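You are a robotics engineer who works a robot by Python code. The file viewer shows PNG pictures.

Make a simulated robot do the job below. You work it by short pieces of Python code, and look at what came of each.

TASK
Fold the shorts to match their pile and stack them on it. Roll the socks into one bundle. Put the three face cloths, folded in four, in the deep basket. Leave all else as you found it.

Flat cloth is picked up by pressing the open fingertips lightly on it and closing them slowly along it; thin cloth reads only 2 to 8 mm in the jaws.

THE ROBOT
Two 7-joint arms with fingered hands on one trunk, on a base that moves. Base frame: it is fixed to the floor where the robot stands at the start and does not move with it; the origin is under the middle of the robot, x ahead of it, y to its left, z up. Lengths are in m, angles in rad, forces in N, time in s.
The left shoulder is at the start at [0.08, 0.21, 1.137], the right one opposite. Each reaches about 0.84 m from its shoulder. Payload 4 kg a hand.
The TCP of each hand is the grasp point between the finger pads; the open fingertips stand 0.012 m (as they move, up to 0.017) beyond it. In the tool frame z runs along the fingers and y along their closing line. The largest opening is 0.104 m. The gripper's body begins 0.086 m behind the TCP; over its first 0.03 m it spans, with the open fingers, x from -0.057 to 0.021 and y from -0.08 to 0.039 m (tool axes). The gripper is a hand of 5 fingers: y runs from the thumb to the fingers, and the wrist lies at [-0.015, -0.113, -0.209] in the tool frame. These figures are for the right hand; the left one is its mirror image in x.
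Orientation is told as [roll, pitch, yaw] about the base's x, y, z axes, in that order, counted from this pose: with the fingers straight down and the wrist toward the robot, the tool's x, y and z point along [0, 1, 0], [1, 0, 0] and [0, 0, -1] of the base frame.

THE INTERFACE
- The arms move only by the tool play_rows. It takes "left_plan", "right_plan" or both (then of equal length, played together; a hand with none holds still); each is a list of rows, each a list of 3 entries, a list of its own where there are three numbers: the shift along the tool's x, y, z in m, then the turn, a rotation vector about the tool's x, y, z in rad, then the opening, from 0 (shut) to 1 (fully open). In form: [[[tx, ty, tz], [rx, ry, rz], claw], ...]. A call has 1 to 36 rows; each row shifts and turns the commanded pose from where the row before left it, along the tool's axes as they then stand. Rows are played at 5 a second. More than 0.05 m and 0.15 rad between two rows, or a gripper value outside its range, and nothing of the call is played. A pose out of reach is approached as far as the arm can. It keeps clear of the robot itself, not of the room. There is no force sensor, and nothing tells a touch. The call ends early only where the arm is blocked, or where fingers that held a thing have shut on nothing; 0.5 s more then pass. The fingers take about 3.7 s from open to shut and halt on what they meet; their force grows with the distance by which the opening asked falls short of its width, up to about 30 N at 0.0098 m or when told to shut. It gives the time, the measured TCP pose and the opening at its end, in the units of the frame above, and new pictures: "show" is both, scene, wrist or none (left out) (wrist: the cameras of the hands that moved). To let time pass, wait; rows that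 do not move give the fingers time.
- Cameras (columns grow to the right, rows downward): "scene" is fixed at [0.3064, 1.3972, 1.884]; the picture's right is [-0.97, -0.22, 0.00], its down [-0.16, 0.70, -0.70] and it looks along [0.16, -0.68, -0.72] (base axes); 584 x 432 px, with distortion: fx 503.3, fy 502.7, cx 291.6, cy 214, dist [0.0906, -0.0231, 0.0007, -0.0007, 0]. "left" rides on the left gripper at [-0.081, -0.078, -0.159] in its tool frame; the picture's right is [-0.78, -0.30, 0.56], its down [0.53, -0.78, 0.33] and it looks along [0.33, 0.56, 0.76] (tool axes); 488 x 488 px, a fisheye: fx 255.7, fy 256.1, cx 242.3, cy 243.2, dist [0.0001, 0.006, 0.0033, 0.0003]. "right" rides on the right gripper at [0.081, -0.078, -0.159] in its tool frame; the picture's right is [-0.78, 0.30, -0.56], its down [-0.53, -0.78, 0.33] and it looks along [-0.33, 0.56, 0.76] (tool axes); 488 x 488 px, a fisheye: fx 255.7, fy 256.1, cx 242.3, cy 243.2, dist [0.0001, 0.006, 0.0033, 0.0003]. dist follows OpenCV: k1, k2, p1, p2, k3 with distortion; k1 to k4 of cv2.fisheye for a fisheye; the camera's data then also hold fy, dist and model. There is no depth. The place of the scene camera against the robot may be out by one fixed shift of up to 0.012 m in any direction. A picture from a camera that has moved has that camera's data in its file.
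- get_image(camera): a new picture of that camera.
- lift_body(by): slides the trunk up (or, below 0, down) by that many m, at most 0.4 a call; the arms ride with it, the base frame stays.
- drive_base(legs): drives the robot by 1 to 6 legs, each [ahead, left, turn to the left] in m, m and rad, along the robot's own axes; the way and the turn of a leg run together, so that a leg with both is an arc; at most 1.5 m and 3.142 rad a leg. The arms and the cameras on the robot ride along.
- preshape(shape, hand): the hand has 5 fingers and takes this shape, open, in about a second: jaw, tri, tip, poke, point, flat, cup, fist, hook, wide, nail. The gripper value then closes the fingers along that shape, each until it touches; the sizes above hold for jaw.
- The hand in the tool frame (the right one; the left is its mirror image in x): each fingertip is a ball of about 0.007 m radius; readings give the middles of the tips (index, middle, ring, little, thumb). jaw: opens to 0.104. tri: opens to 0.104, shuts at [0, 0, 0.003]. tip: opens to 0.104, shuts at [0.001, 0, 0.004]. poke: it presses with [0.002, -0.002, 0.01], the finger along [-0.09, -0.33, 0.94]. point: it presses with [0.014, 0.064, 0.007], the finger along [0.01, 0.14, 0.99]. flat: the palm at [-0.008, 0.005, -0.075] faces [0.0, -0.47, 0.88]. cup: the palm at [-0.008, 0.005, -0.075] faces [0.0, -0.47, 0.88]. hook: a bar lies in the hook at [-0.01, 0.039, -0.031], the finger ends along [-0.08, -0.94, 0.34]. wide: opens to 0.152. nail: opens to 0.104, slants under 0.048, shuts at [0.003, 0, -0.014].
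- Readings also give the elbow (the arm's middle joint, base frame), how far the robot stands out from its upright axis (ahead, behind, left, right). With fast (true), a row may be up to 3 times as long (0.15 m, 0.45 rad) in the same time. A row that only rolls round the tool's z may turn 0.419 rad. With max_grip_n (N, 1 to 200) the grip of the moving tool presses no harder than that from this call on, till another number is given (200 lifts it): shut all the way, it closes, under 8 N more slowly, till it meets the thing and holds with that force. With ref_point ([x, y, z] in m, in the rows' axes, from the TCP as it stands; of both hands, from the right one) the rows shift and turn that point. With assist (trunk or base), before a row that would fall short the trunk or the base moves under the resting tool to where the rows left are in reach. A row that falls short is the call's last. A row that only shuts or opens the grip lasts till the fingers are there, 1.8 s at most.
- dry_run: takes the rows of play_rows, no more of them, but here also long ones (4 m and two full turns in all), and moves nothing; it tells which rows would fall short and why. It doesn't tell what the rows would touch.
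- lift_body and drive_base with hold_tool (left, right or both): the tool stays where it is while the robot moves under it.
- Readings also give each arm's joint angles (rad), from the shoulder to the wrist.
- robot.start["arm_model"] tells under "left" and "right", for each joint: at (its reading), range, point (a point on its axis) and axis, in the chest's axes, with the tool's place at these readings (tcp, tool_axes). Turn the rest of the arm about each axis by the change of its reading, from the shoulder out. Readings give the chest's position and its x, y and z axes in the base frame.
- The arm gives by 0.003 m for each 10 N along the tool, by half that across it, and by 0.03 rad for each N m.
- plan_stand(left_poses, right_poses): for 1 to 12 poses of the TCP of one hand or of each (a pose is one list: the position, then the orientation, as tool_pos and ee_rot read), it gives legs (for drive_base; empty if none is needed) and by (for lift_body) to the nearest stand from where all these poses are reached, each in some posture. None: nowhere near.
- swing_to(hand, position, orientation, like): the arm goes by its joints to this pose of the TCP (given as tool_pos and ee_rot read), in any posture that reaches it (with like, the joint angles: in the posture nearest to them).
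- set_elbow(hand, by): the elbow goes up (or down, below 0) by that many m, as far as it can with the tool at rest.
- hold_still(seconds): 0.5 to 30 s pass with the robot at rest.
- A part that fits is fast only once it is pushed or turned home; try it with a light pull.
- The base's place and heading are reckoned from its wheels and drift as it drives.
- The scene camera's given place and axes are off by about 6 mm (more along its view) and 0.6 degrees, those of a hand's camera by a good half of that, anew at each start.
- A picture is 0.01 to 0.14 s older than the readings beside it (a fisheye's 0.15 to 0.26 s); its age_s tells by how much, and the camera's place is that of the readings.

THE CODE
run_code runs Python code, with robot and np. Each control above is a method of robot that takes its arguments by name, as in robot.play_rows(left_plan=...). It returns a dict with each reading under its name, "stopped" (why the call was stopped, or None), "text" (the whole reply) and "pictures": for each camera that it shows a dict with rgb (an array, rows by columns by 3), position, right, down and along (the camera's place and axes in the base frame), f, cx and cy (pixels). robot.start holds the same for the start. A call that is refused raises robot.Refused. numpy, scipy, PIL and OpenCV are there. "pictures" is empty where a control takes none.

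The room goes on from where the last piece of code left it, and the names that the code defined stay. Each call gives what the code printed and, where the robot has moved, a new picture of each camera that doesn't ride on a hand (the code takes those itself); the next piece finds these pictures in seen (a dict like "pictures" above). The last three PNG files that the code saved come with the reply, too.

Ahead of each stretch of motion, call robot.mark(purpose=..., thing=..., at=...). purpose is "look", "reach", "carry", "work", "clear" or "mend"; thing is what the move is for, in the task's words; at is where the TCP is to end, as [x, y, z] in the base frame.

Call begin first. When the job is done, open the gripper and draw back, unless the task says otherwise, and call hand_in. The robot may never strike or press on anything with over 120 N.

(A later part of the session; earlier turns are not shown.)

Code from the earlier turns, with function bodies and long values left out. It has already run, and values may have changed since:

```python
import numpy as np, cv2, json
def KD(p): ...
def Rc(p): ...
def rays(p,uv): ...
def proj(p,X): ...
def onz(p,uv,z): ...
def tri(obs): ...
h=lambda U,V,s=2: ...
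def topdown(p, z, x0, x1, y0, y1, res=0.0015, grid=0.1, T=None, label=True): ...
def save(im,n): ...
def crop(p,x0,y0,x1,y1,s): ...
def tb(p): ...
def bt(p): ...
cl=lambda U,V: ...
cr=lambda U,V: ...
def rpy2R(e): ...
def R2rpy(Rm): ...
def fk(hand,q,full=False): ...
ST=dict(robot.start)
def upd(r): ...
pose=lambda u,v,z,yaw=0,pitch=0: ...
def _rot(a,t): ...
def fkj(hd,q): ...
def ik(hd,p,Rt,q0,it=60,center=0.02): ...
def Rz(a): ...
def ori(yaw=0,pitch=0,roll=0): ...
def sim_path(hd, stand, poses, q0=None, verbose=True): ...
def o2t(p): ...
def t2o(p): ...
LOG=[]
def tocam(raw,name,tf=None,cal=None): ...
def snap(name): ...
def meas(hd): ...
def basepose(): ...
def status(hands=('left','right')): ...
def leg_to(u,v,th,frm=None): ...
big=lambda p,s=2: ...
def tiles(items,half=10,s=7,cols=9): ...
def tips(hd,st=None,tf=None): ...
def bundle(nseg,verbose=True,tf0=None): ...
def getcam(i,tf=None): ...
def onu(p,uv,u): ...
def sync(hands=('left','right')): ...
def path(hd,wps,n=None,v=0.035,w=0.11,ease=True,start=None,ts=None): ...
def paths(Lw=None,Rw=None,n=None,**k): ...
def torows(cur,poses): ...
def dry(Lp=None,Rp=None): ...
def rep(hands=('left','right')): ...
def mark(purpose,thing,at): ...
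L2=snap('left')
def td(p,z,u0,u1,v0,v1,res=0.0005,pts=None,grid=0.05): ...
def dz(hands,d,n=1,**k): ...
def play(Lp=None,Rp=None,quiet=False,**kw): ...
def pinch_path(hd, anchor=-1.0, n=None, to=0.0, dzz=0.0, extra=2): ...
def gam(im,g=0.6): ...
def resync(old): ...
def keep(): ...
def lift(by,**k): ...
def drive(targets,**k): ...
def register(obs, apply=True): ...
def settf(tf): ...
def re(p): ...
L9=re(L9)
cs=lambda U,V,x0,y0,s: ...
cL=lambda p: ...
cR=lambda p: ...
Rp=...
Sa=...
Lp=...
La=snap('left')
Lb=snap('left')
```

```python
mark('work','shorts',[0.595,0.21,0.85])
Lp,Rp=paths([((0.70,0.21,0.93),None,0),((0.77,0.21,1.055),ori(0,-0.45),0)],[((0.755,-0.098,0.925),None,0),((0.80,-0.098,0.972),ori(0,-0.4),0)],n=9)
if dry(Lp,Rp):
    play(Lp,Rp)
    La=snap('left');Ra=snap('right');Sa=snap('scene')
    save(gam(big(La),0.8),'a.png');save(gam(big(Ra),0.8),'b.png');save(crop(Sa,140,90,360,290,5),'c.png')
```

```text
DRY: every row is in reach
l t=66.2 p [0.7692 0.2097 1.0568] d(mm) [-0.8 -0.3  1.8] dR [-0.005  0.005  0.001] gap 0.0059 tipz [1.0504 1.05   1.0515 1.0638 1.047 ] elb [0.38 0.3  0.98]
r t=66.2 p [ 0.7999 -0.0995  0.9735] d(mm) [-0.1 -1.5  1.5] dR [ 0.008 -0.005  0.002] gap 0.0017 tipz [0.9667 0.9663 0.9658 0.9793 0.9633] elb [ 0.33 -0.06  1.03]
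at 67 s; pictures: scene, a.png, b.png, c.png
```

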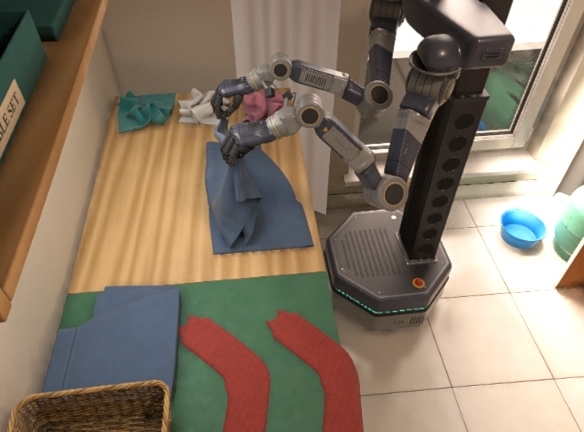

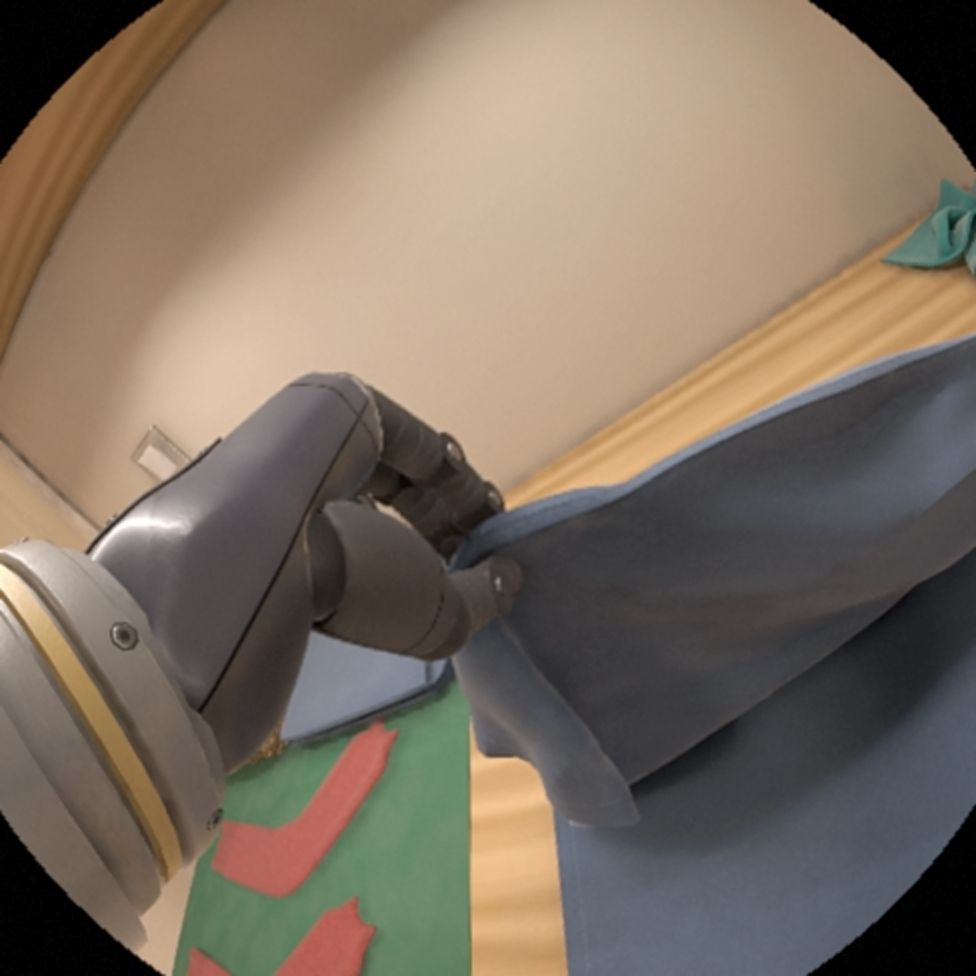

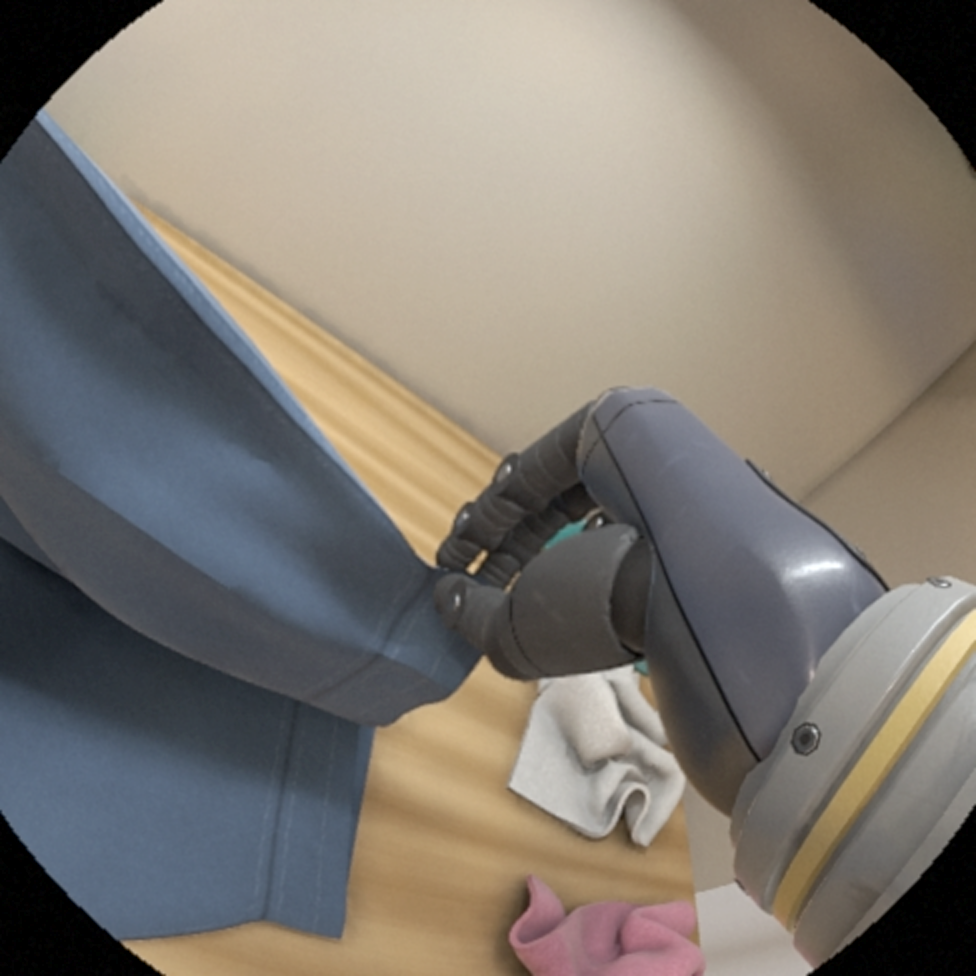

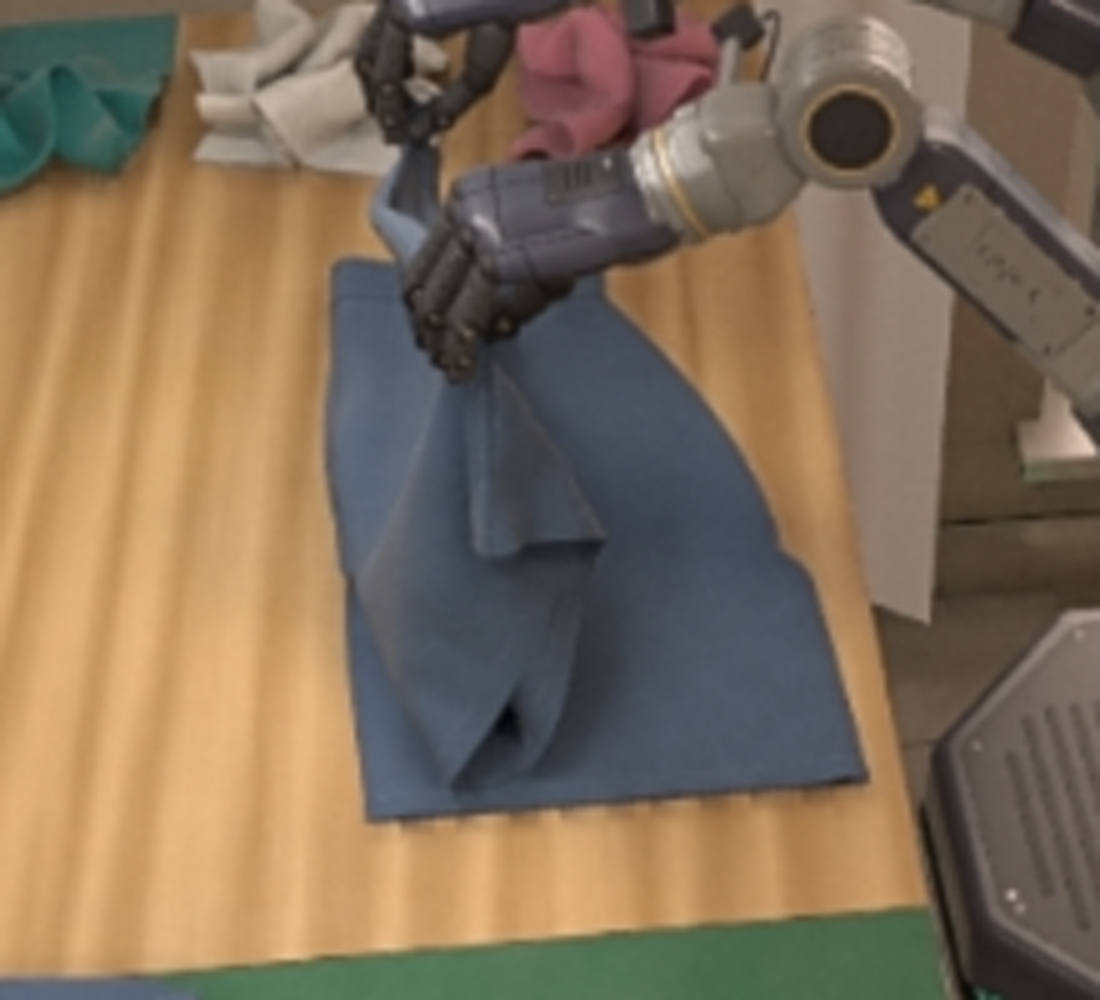

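```python
Lp,Rp=paths([((0.885,0.213,1.095),ori(0,-0.45),0),((0.80,0.213,1.03),ori(0,-0.5),0),((0.67,0.213,0.925),ori(0,-0.6),0),((0.592,0.213,0.862),ori(0,-0.65),0)],
            [((0.868,-0.098,0.985),ori(0,-0.4),0),((0.815,-0.098,0.955),ori(0,-0.5),0),((0.735,-0.098,0.895),ori(0,-0.6),0),((0.686,-0.098,0.856),ori(0,-0.65),0)],n=19,ts=[0.28,0.5,0.8,1])
if dry(Lp,Rp):
    play(Lp,Rp); status()
    La=snap('left');Ra=snap('right');Sa=snap('scene')
    save(gam(big(La),0.8),'a.png');save(gam(big(Ra),0.8),'b.png');save(crop(Sa,140,90,360,290,5),'c.png')
```

```text
DRY: every row is in reach
l t=73.1 p [0.5911 0.2127 0.864 ] d(mm) [-0.9 -0.3  2. ] dR [-0.004  0.006  0.004] gap 0.0059 tipz [0.8598 0.8588 0.8595 0.871  0.8536] elb [0.17 0.01 0.92]
r t=73.1 p [ 0.6859 -0.0983  0.8569] d(mm) [-0.1 -0.3  0.9] dR [ 0.002 -0.003 -0.002] gap 0.0017 tipz [0.8525 0.8507 0.8499 0.8625 0.8459] elb [ 0.17 -0.09  0.98]
t 73.1 stopped None base [ 0.1691 -0.0914  0.0162  1.1867]
  left [0.5911 0.2127 0.864 ] rpy [-0.005 -0.644  0.007] gap 0.0059 elbow [0.17 0.01 0.92] q [ 1.02 -0.41 -0.24  2.05  1.04 -0.89 -1.22]
  right [ 0.6859 -0.0983  0.8569] rpy [ 0.003 -0.653 -0.004] gap 0.0017 elbow [ 0.17 -0.09  0.98] q [-1.86  0.81  1.91  1.7  -0.55 -0.13 -0.22]
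at 73 s; pictures: scene, a.png, b.png, c.png
```

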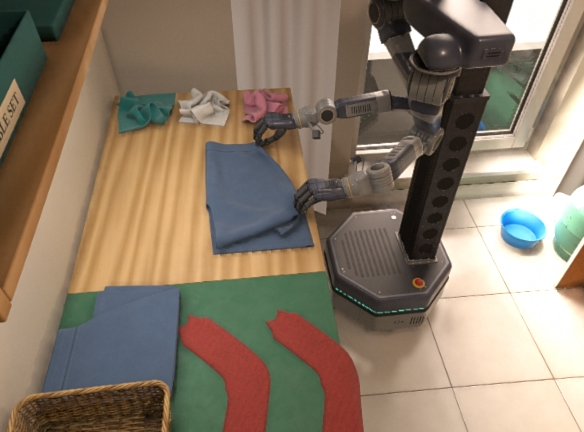

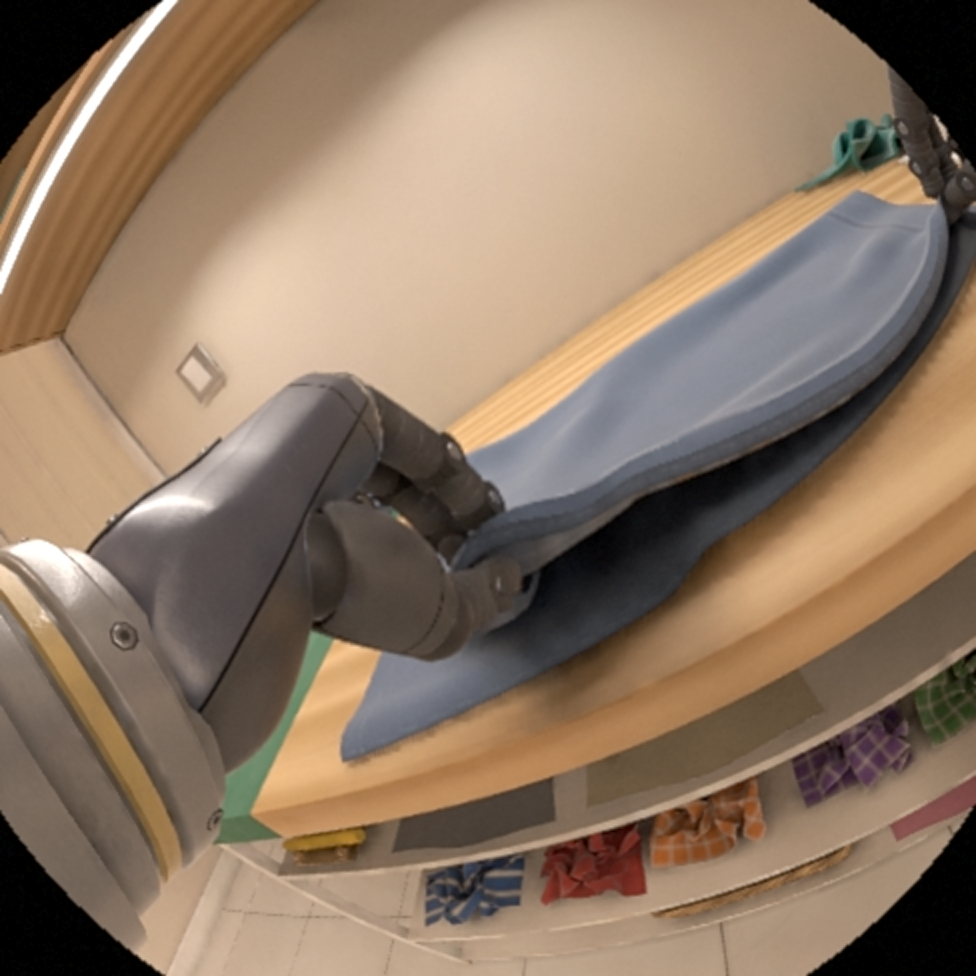

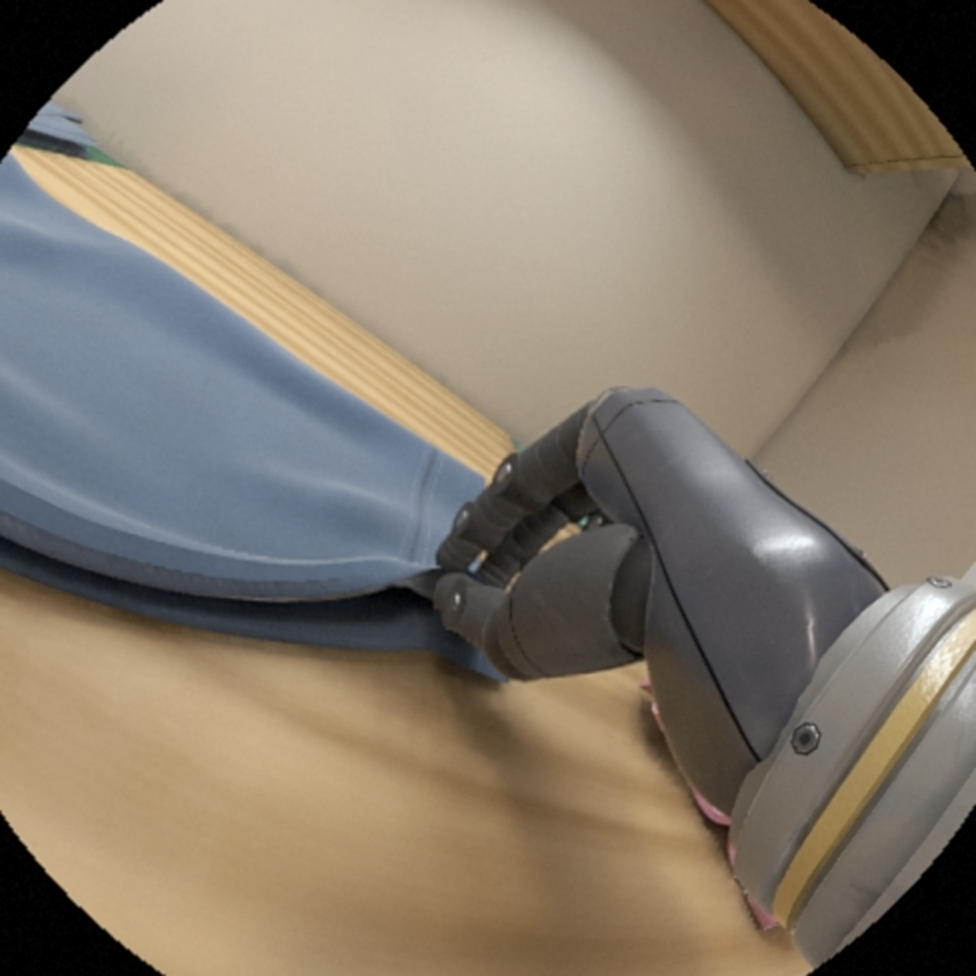

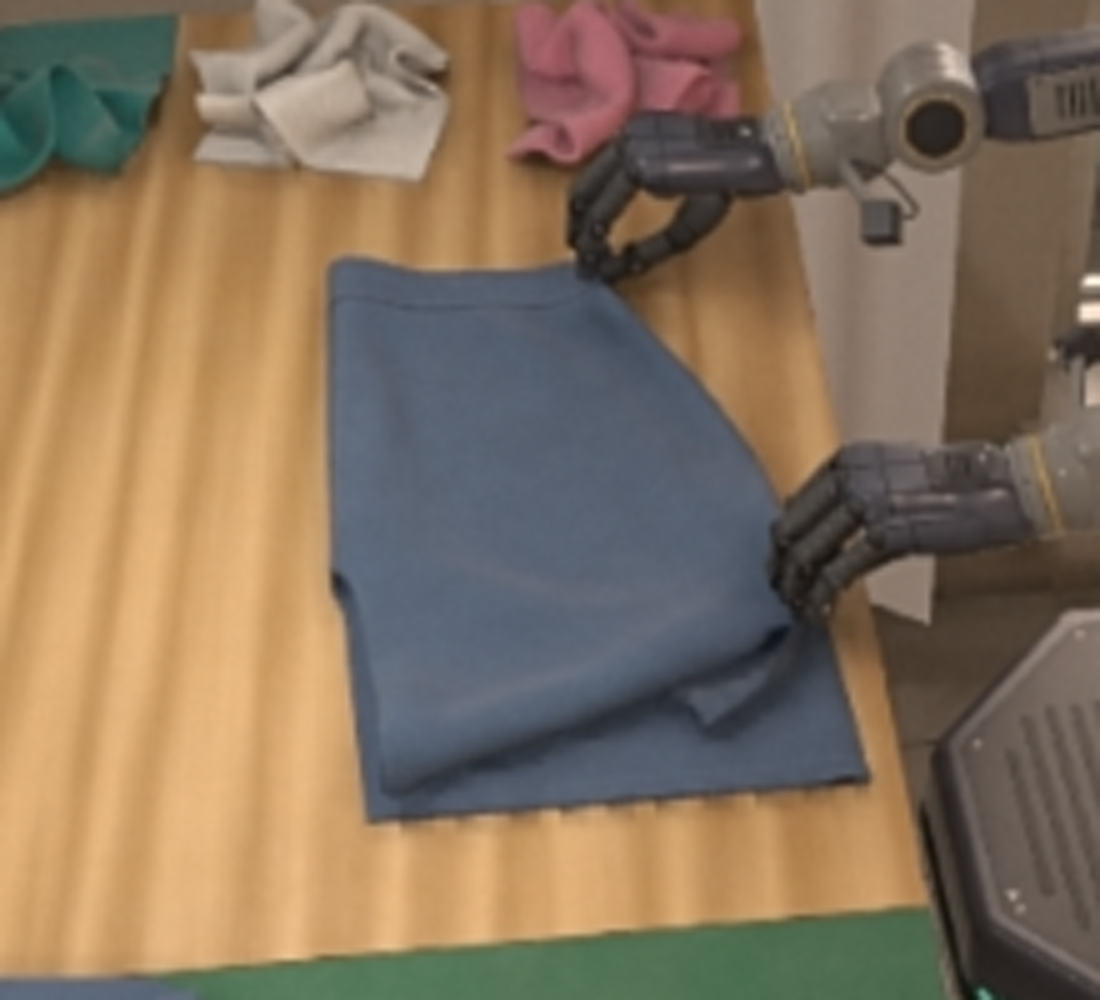

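```python
mark('clear','shorts',[0.64,0.27,0.92])
Lp,Rp=paths([((0.590,0.213,0.852),None,0.1),((0.582,0.213,0.854),None,0.27),((0.565,0.22,0.885),ori(0,-0.5),0.35),((0.625,0.275,0.925),ori(0.3,-0.15),0.35)],
            [((0.684,-0.098,0.848),None,0.1),((0.677,-0.098,0.850),None,0.27),((0.66,-0.098,0.885),ori(0,-0.5),0.35),((0.69,-0.07,0.94),ori(0,-0.2),0.35)],n=15,ts=[0.18,0.38,0.64,1],ease=False)
if dry(Lp,Rp):
    play(Lp,Rp); status()
    La=snap('left');Ra=snap('right');Sa=snap('scene')
    save(gam(big(La),0.8),'a.png');save(gam(big(Ra),0.8),'b.png');save(crop(Sa,140,90,360,290,5),'c.png')
```

```text
DRY: right hand would fall short: row 14, 15 (row 14: the arm would meet the other arm; short by 0.007 m and 0.017 rad; another posture of the arm reaches the last pose; with assist the robot looks for a place from which the rows are in reach)
at 73 s; pictures: scene
```

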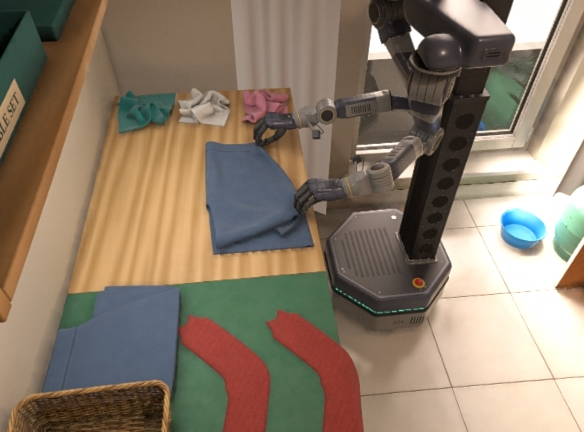

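```python
Lp,Rp=paths([((0.590,0.213,0.852),None,0.1),((0.582,0.213,0.854),None,0.27),((0.565,0.22,0.885),ori(0,-0.5),0.35),((0.625,0.275,0.925),ori(0.1,-0.15),0.35)],
            [((0.684,-0.098,0.848),None,0.1),((0.677,-0.098,0.850),None,0.27),((0.665,-0.11,0.885),ori(0,-0.5),0.35),((0.73,-0.16,0.95),ori(0.1,-0.2),0.35)],n=15,ts=[0.18,0.38,0.64,1],ease=False)
if dry(Lp,Rp):
    play(Lp,Rp); status()
    La=snap('left');Ra=snap('right');Sa=snap('scene')
    save(gam(big(La),0.8),'a.png');save(gam(big(Ra),0.8),'b.png');save(crop(Sa,140,90,360,290,5),'c.png')
```

```text
DRY: every row is in reach
l t=77.6 p [0.6245 0.2745 0.9264] d(mm) [-0.5 -0.5  1.4] dR [-0.003 -0.002 -0.006] gap 0.037 tipz [0.9194 0.9209 0.9231 0.9343 0.9126] elb [0.28 0.22 0.9 ]
r t=77.6 p [ 0.7299 -0.161   0.9503] d(mm) [-0.1 -1.   0.3] dR [ 0.007 -0.005  0.001] gap 0.0363 tipz [0.9441 0.9448 0.9487 0.9604 0.9346] elb [ 0.35 -0.01  1.2 ]
t 77.6 stopped None base [ 0.1691 -0.0914  0.0162  1.1866]
  left [0.6245 0.2745 0.9264] rpy [-0.003 -0.152  0.094] gap 0.037 elbow [0.28 0.22 0.9 ] q [ 1.13  0.38 -0.66  2.02  0.47 -1.52 -0.16]
  right [ 0.7299 -0.161   0.9503] rpy [ 0.007 -0.206  0.099] gap 0.0363 elbow [ 0.35 -0.01  1.2 ] q [-1.18  1.59  1.79  1.79 -0.78 -0.8  -1.09]
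at 78 s; pictures: scene, a.png, b.png, c.png
```

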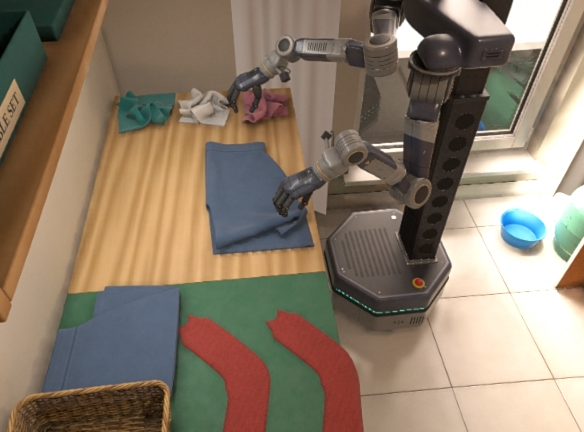

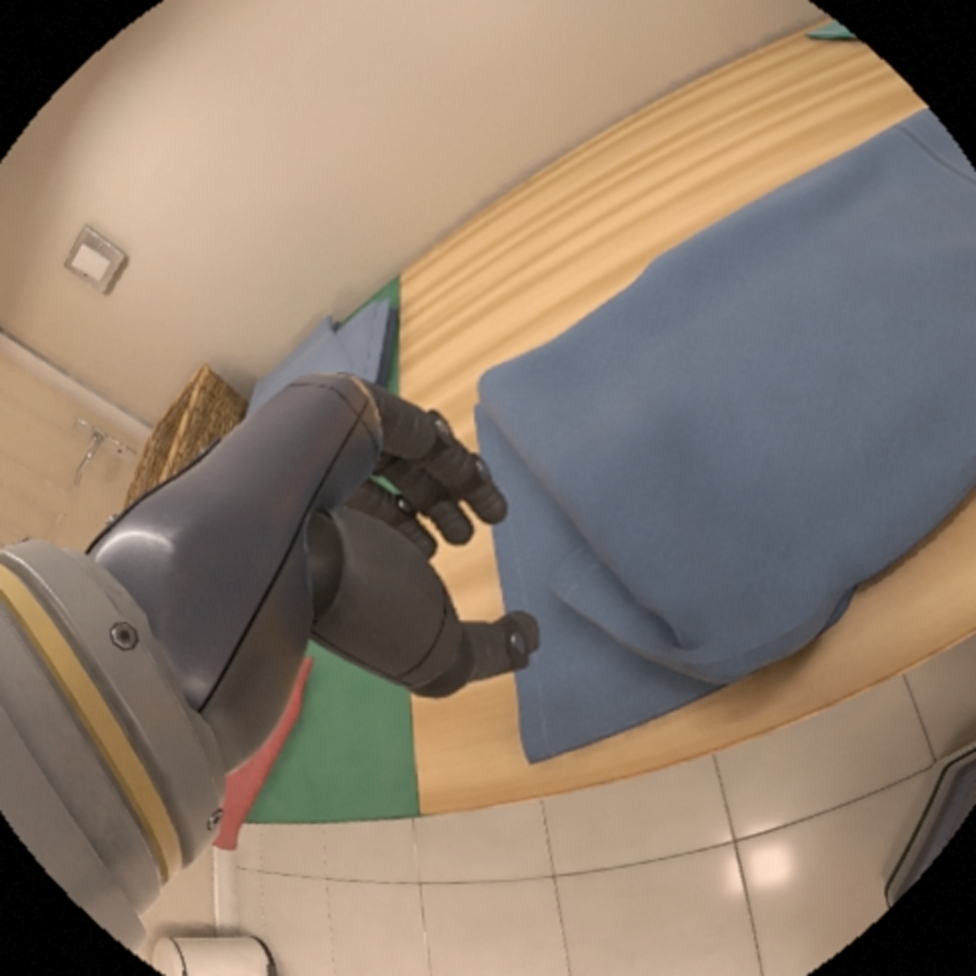

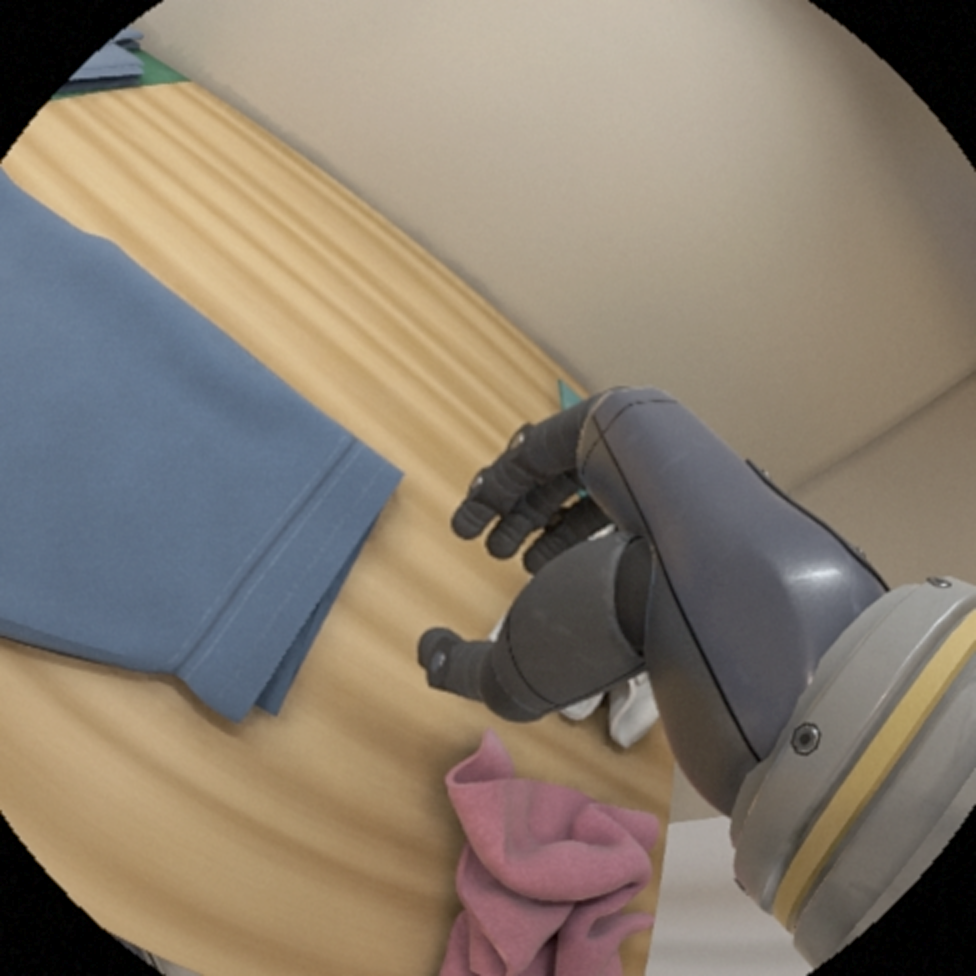

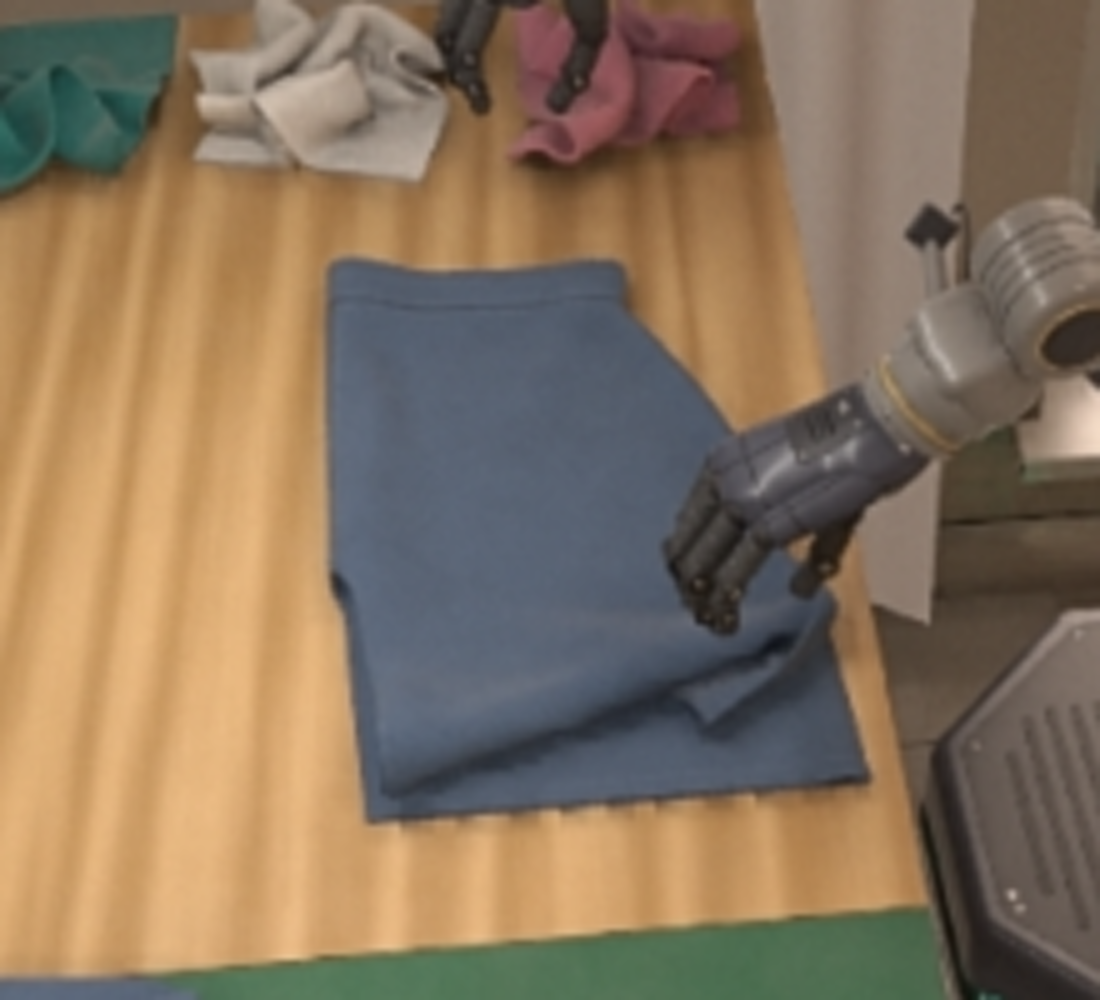

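```python
print('corner',tri([(La,h(552,589)),(Sa,cs(705,728,140,90,5))]))
print('inner',tri([(La,h(480,385)),(Sa,cs(383,790,140,90,5))]))
save(gam(td(La,0.835,0.52,0.92,0.05,0.40,res=0.0005),0.7),'a.png')
save(gam(crop(Sa,205,190,320,260,10),0.6),'b.png')
# pile
print('pile leg corner 1',tri([(getcam(0),cs(527,132,0,260,5)),(L2,cs(657,178,60,340,6))]))
print('pile leg corner 2',tri([(getcam(0),cs(487,166,0,260,5)),(L2,cs(562,129,60,340,6))]))
print('pile fold corner',tri([(getcam(0),cs(893,143,0,260,5)),(getcam(3),cs(622,500,140,150,5))]))
print('pile waist corner',tri([(getcam(0),cs(295,350,0,260,5)),(La,h(331,315)),(Ra,h(143,35))]))
save(gam(crop(La,50,130,230,260,6),0.7),'c.png')
```

```text
corner (array([0.6556, 0.2935, 0.8361]), [0.0008, 0.0008])
inner (array([0.8381, 0.3152, 0.8375]), [0.0055, 0.0055])
pile leg corner 1 (array([1.1084, 0.4195, 0.8395]), [0.0008, 0.0008])
pile leg corner 2 (array([1.1231, 0.4402, 0.8418]), [0.0013, 0.0013])
pile fold corner (array([0.9281, 0.4498, 0.8433]), [0.0002, 0.0002])
pile waist corner (array([1.1955, 0.5336, 0.8447]), [0.0035, 0.0021, 0.0018])
at 78 s; pictures: a.png, b.png, c.png
```

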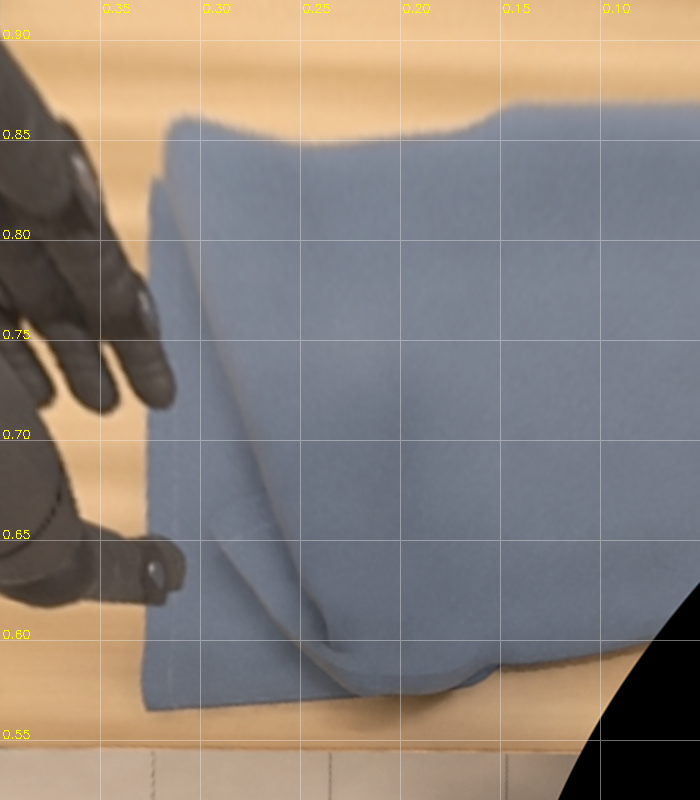

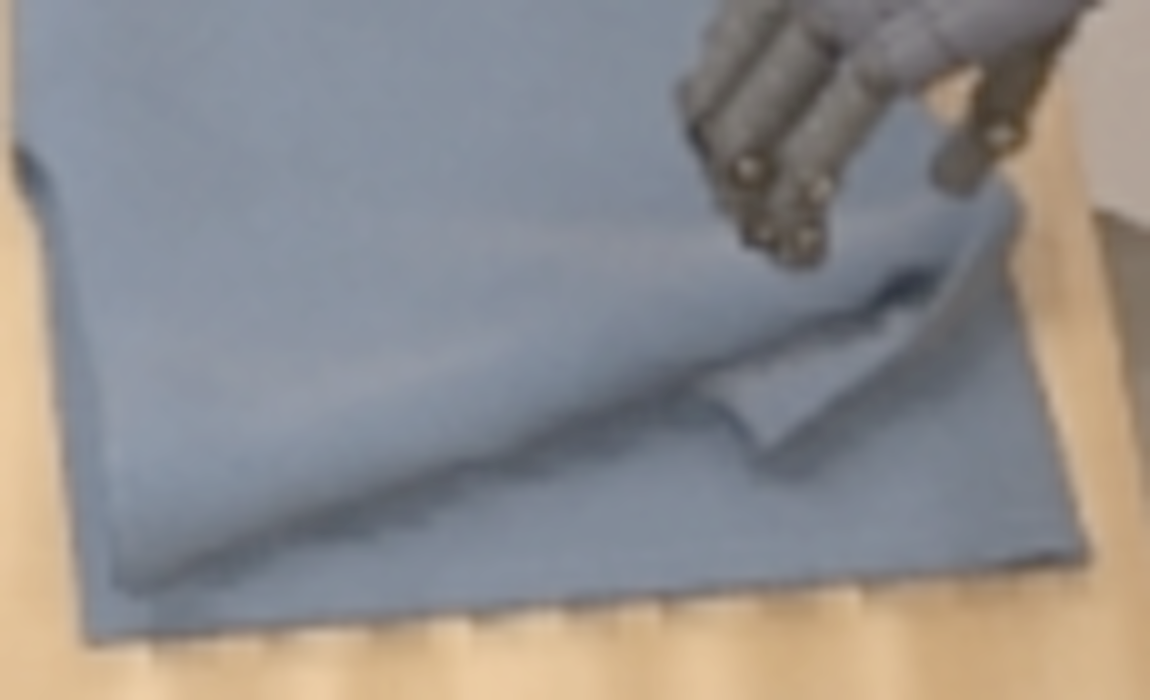

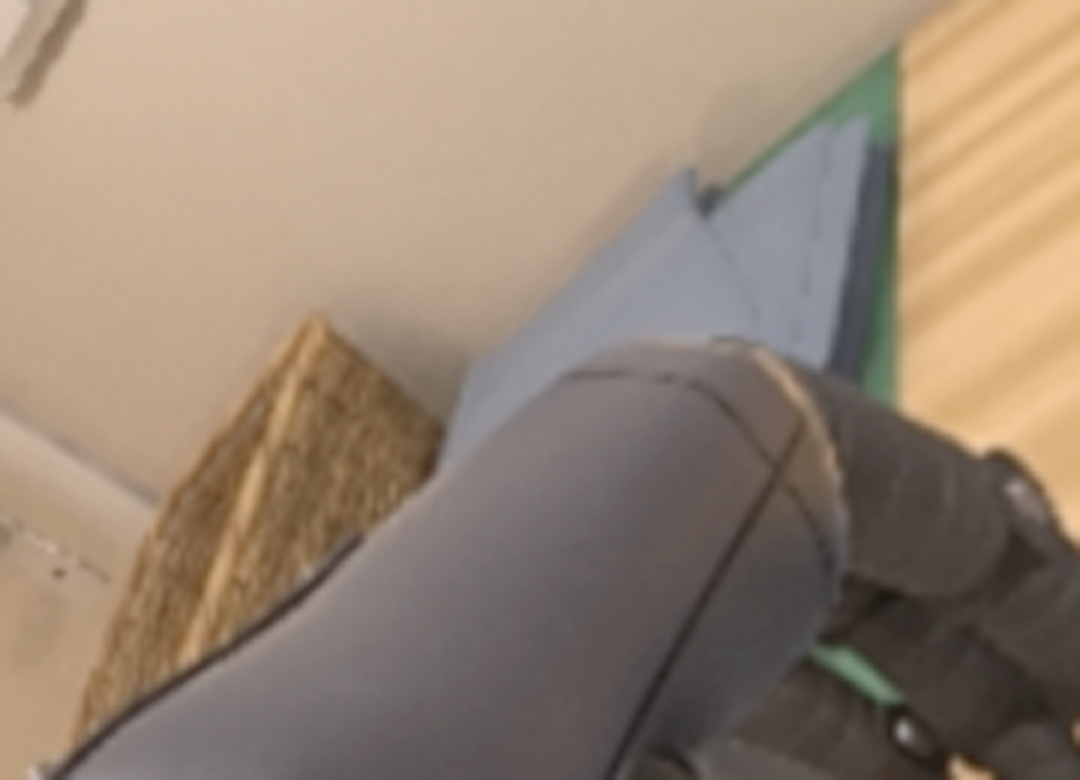

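```python
mark('mend','shorts',[0.642,0.282,0.836])
Lp=path('left',[((0.638,0.286,0.875),ori(-0.8,-0.08),0.27),((0.641,0.282,0.848),ori(-0.88,-0.06),0.27),((0.642,0.281,0.8345),ori(-0.88,-0.06),0.27)],n=12,ts=[0.65,0.85,1])
if dry(Lp):
    play(Lp); status(['left']); La=snap('left'); save(gam(crop(La,150,180,370,420,4),0.7),'a.png')
```

```text
DRY: every row is in reach
l t=80.5 p [0.641  0.2802 0.836 ] d(mm) [-1.  -0.8  1.5] dR [-0.002  0.001 -0.002] gap 0.03 tipz [0.826  0.8263 0.8298 0.842  0.8249] elb [0.31 0.28 0.94]
t 80.5 stopped None base [ 0.1691 -0.0914  0.0162  1.1863]
  left [0.641  0.2802 0.836 ] rpy [-0.002 -0.061 -0.882] gap 0.03 elbow [0.31 0.28 0.94] q [ 1.11  0.65 -0.7   1.36  1.09 -1.61 -1.18]
at 80 s; pictures: scene, a.png
```

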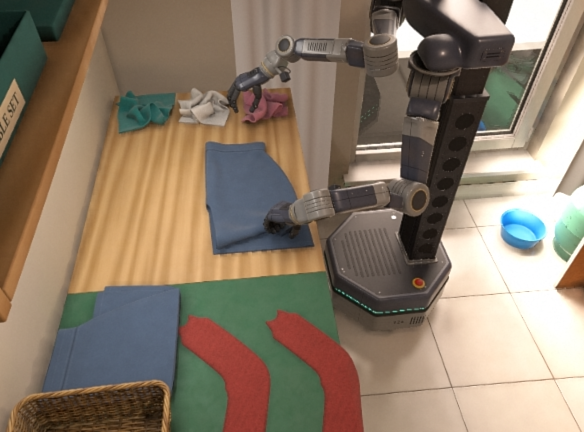

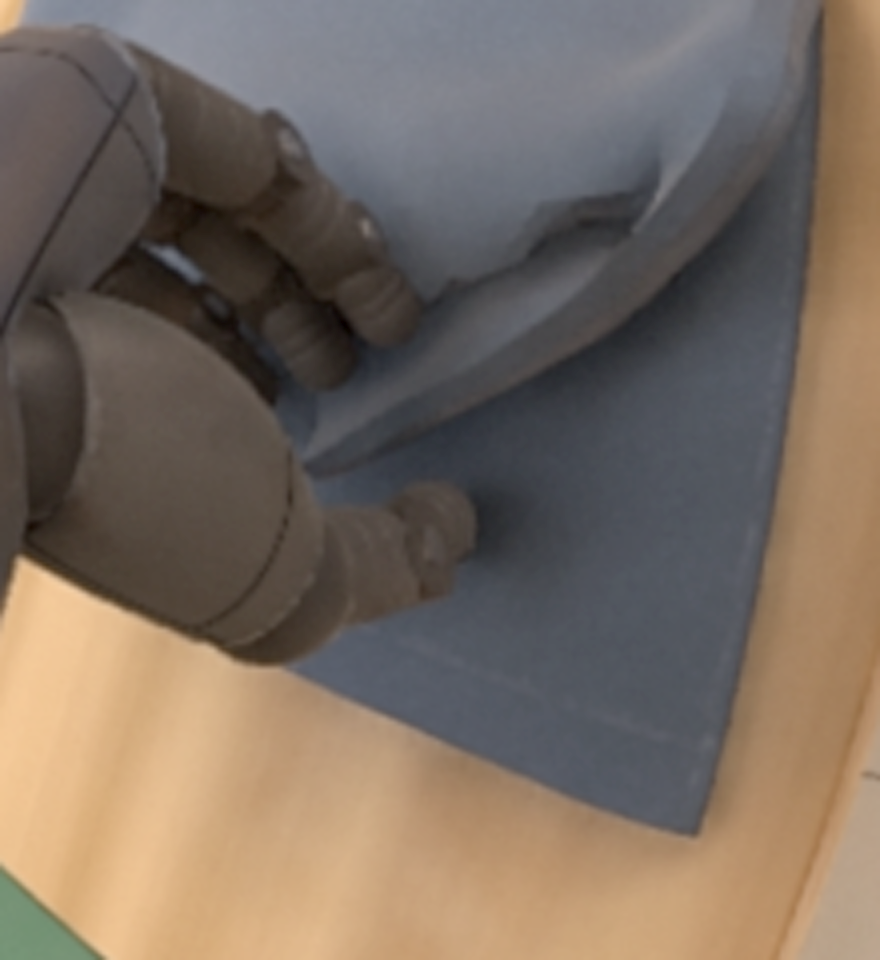

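```python
play(pinch_path('left',anchor=0),max_grip_n=10); Lb=snap('left')
mark('mend','shorts',[0.572,0.318,0.845])
Lp=path('left',[((0.628,0.298,0.858),ori(-0.7,-0.2),0),((0.595,0.316,0.865),ori(-0.35,-0.45),0),((0.572,0.319,0.848),ori(-0.15,-0.6),0)],n=9)
if dry(Lp):
    play(Lp); La=snap('left');Sa=snap('scene')
    save(cL(Lb),'a.png');save(gam(big(La),0.8),'b.png');save(crop(Sa,140,90,360,290,5),'c.png')
```

```text
l t=83.5 p [0.6408 0.2802 0.8362] d(mm) [-1.2 -0.8  1.7] dR [-0.     0.002 -0.002] gap 0.0076 tipz [0.8269 0.8257 0.829  0.8413 0.8275] elb [0.31 0.28 0.94]
DRY: every row is in reach
l t=85.9 p [0.5709 0.3188 0.8497] d(mm) [-1.1 -0.2  1.7] dR [ 0.     0.003 -0.001] gap 0.005 tipz [0.8448 0.8441 0.845  0.8565 0.8393] elb [0.24 0.1  0.89]
at 86 s; pictures: scene, a.png, b.png, c.png
```

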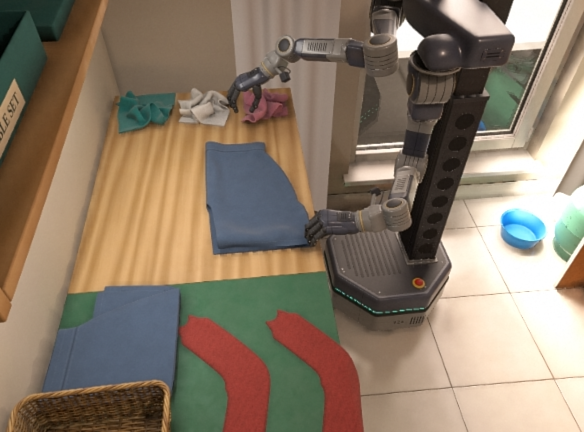

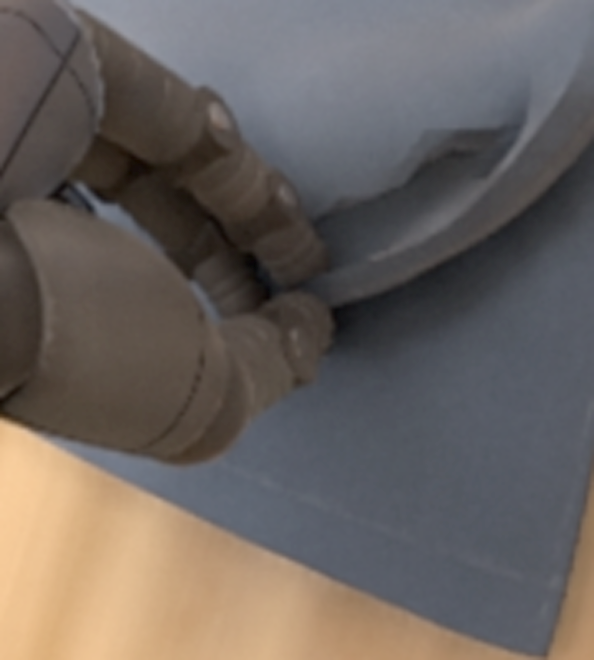

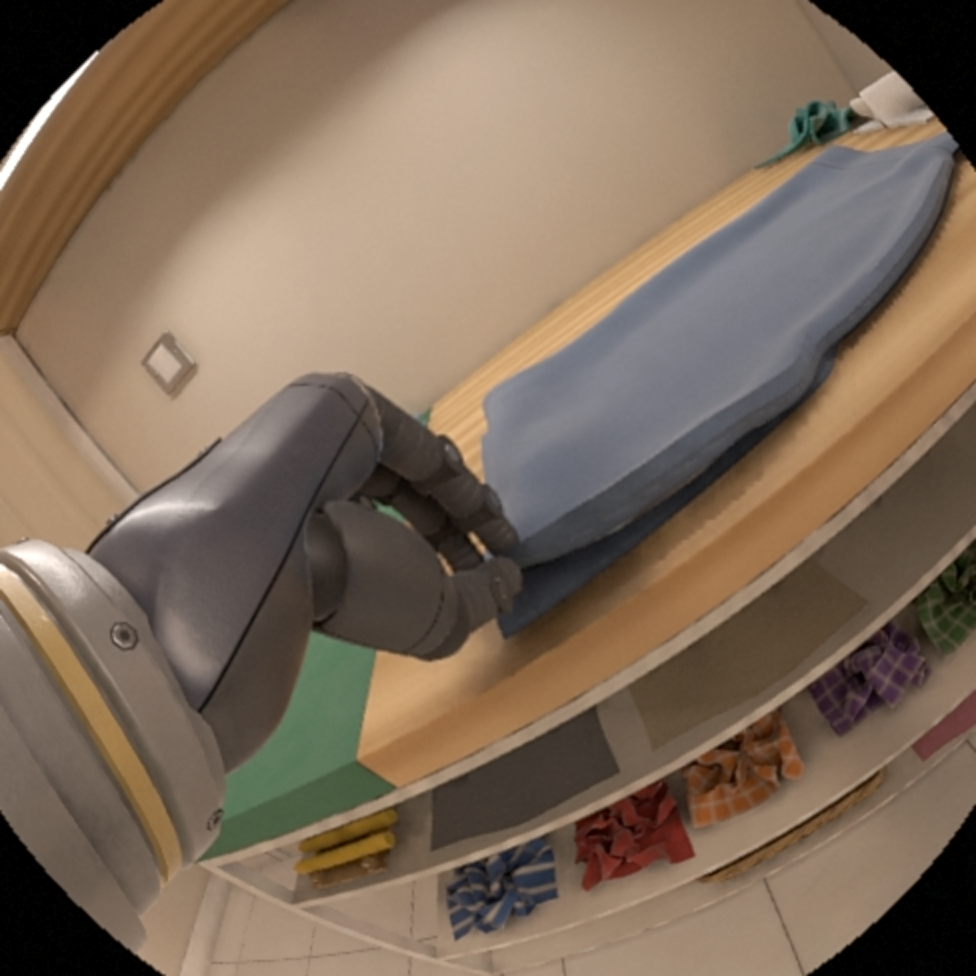

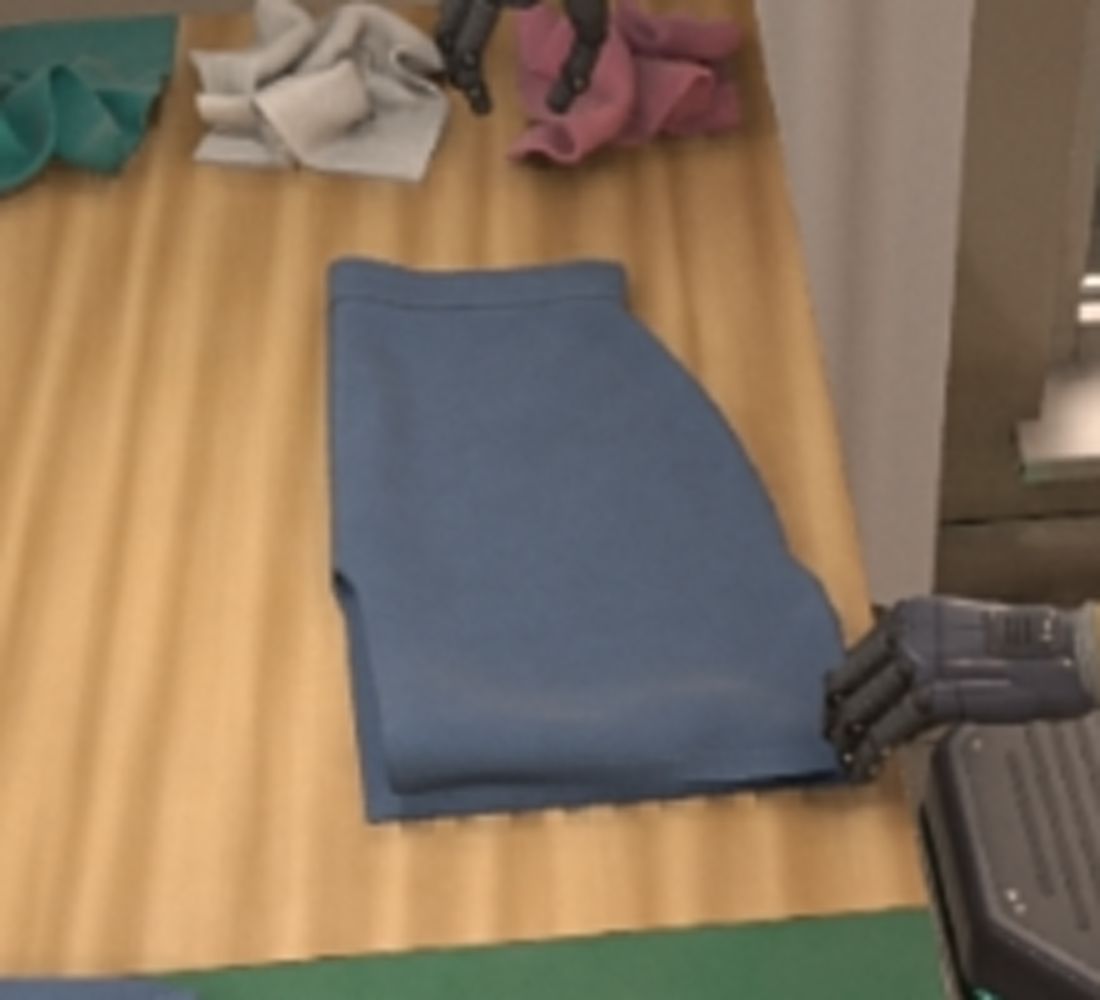

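```python
mark('clear','shorts',[0.60,0.33,0.95])
Lp=path('left',[((0.571,0.319,0.842),None,0.08),((0.563,0.320,0.844),None,0.25),((0.55,0.325,0.875),ori(-0.2,-0.5),0.42),((0.62,0.33,0.955),ori(-0.45,-0.1),0.62)],n=15,ts=[0.15,0.33,0.55,1],ease=False)
if dry(Lp):
    play(Lp); La=snap('left');Sa=snap('scene')
    save(gam(big(La),0.8),'b.png');save(td(Sa,0.835,0.5,1.25,-0.2,0.85,res=0.0009),'c.png')
    save(topdown(getcam(len(LOG)-8) if False else L9,0.0,-0.4,1.0,0.0,1.8,res=0.002),'a.png')
```

```text
DRY: every row is in reach
l t=89.4 p [0.6195 0.3293 0.9566] d(mm) [-0.5 -0.7  1.6] dR [-0.004  0.002  0.003] gap 0.0627 tipz [0.9495 0.9493 0.9532 0.9658 0.9426] elb [0.3  0.3  0.95]
at 89 s; pictures: scene, b.png, c.png, a.png
```

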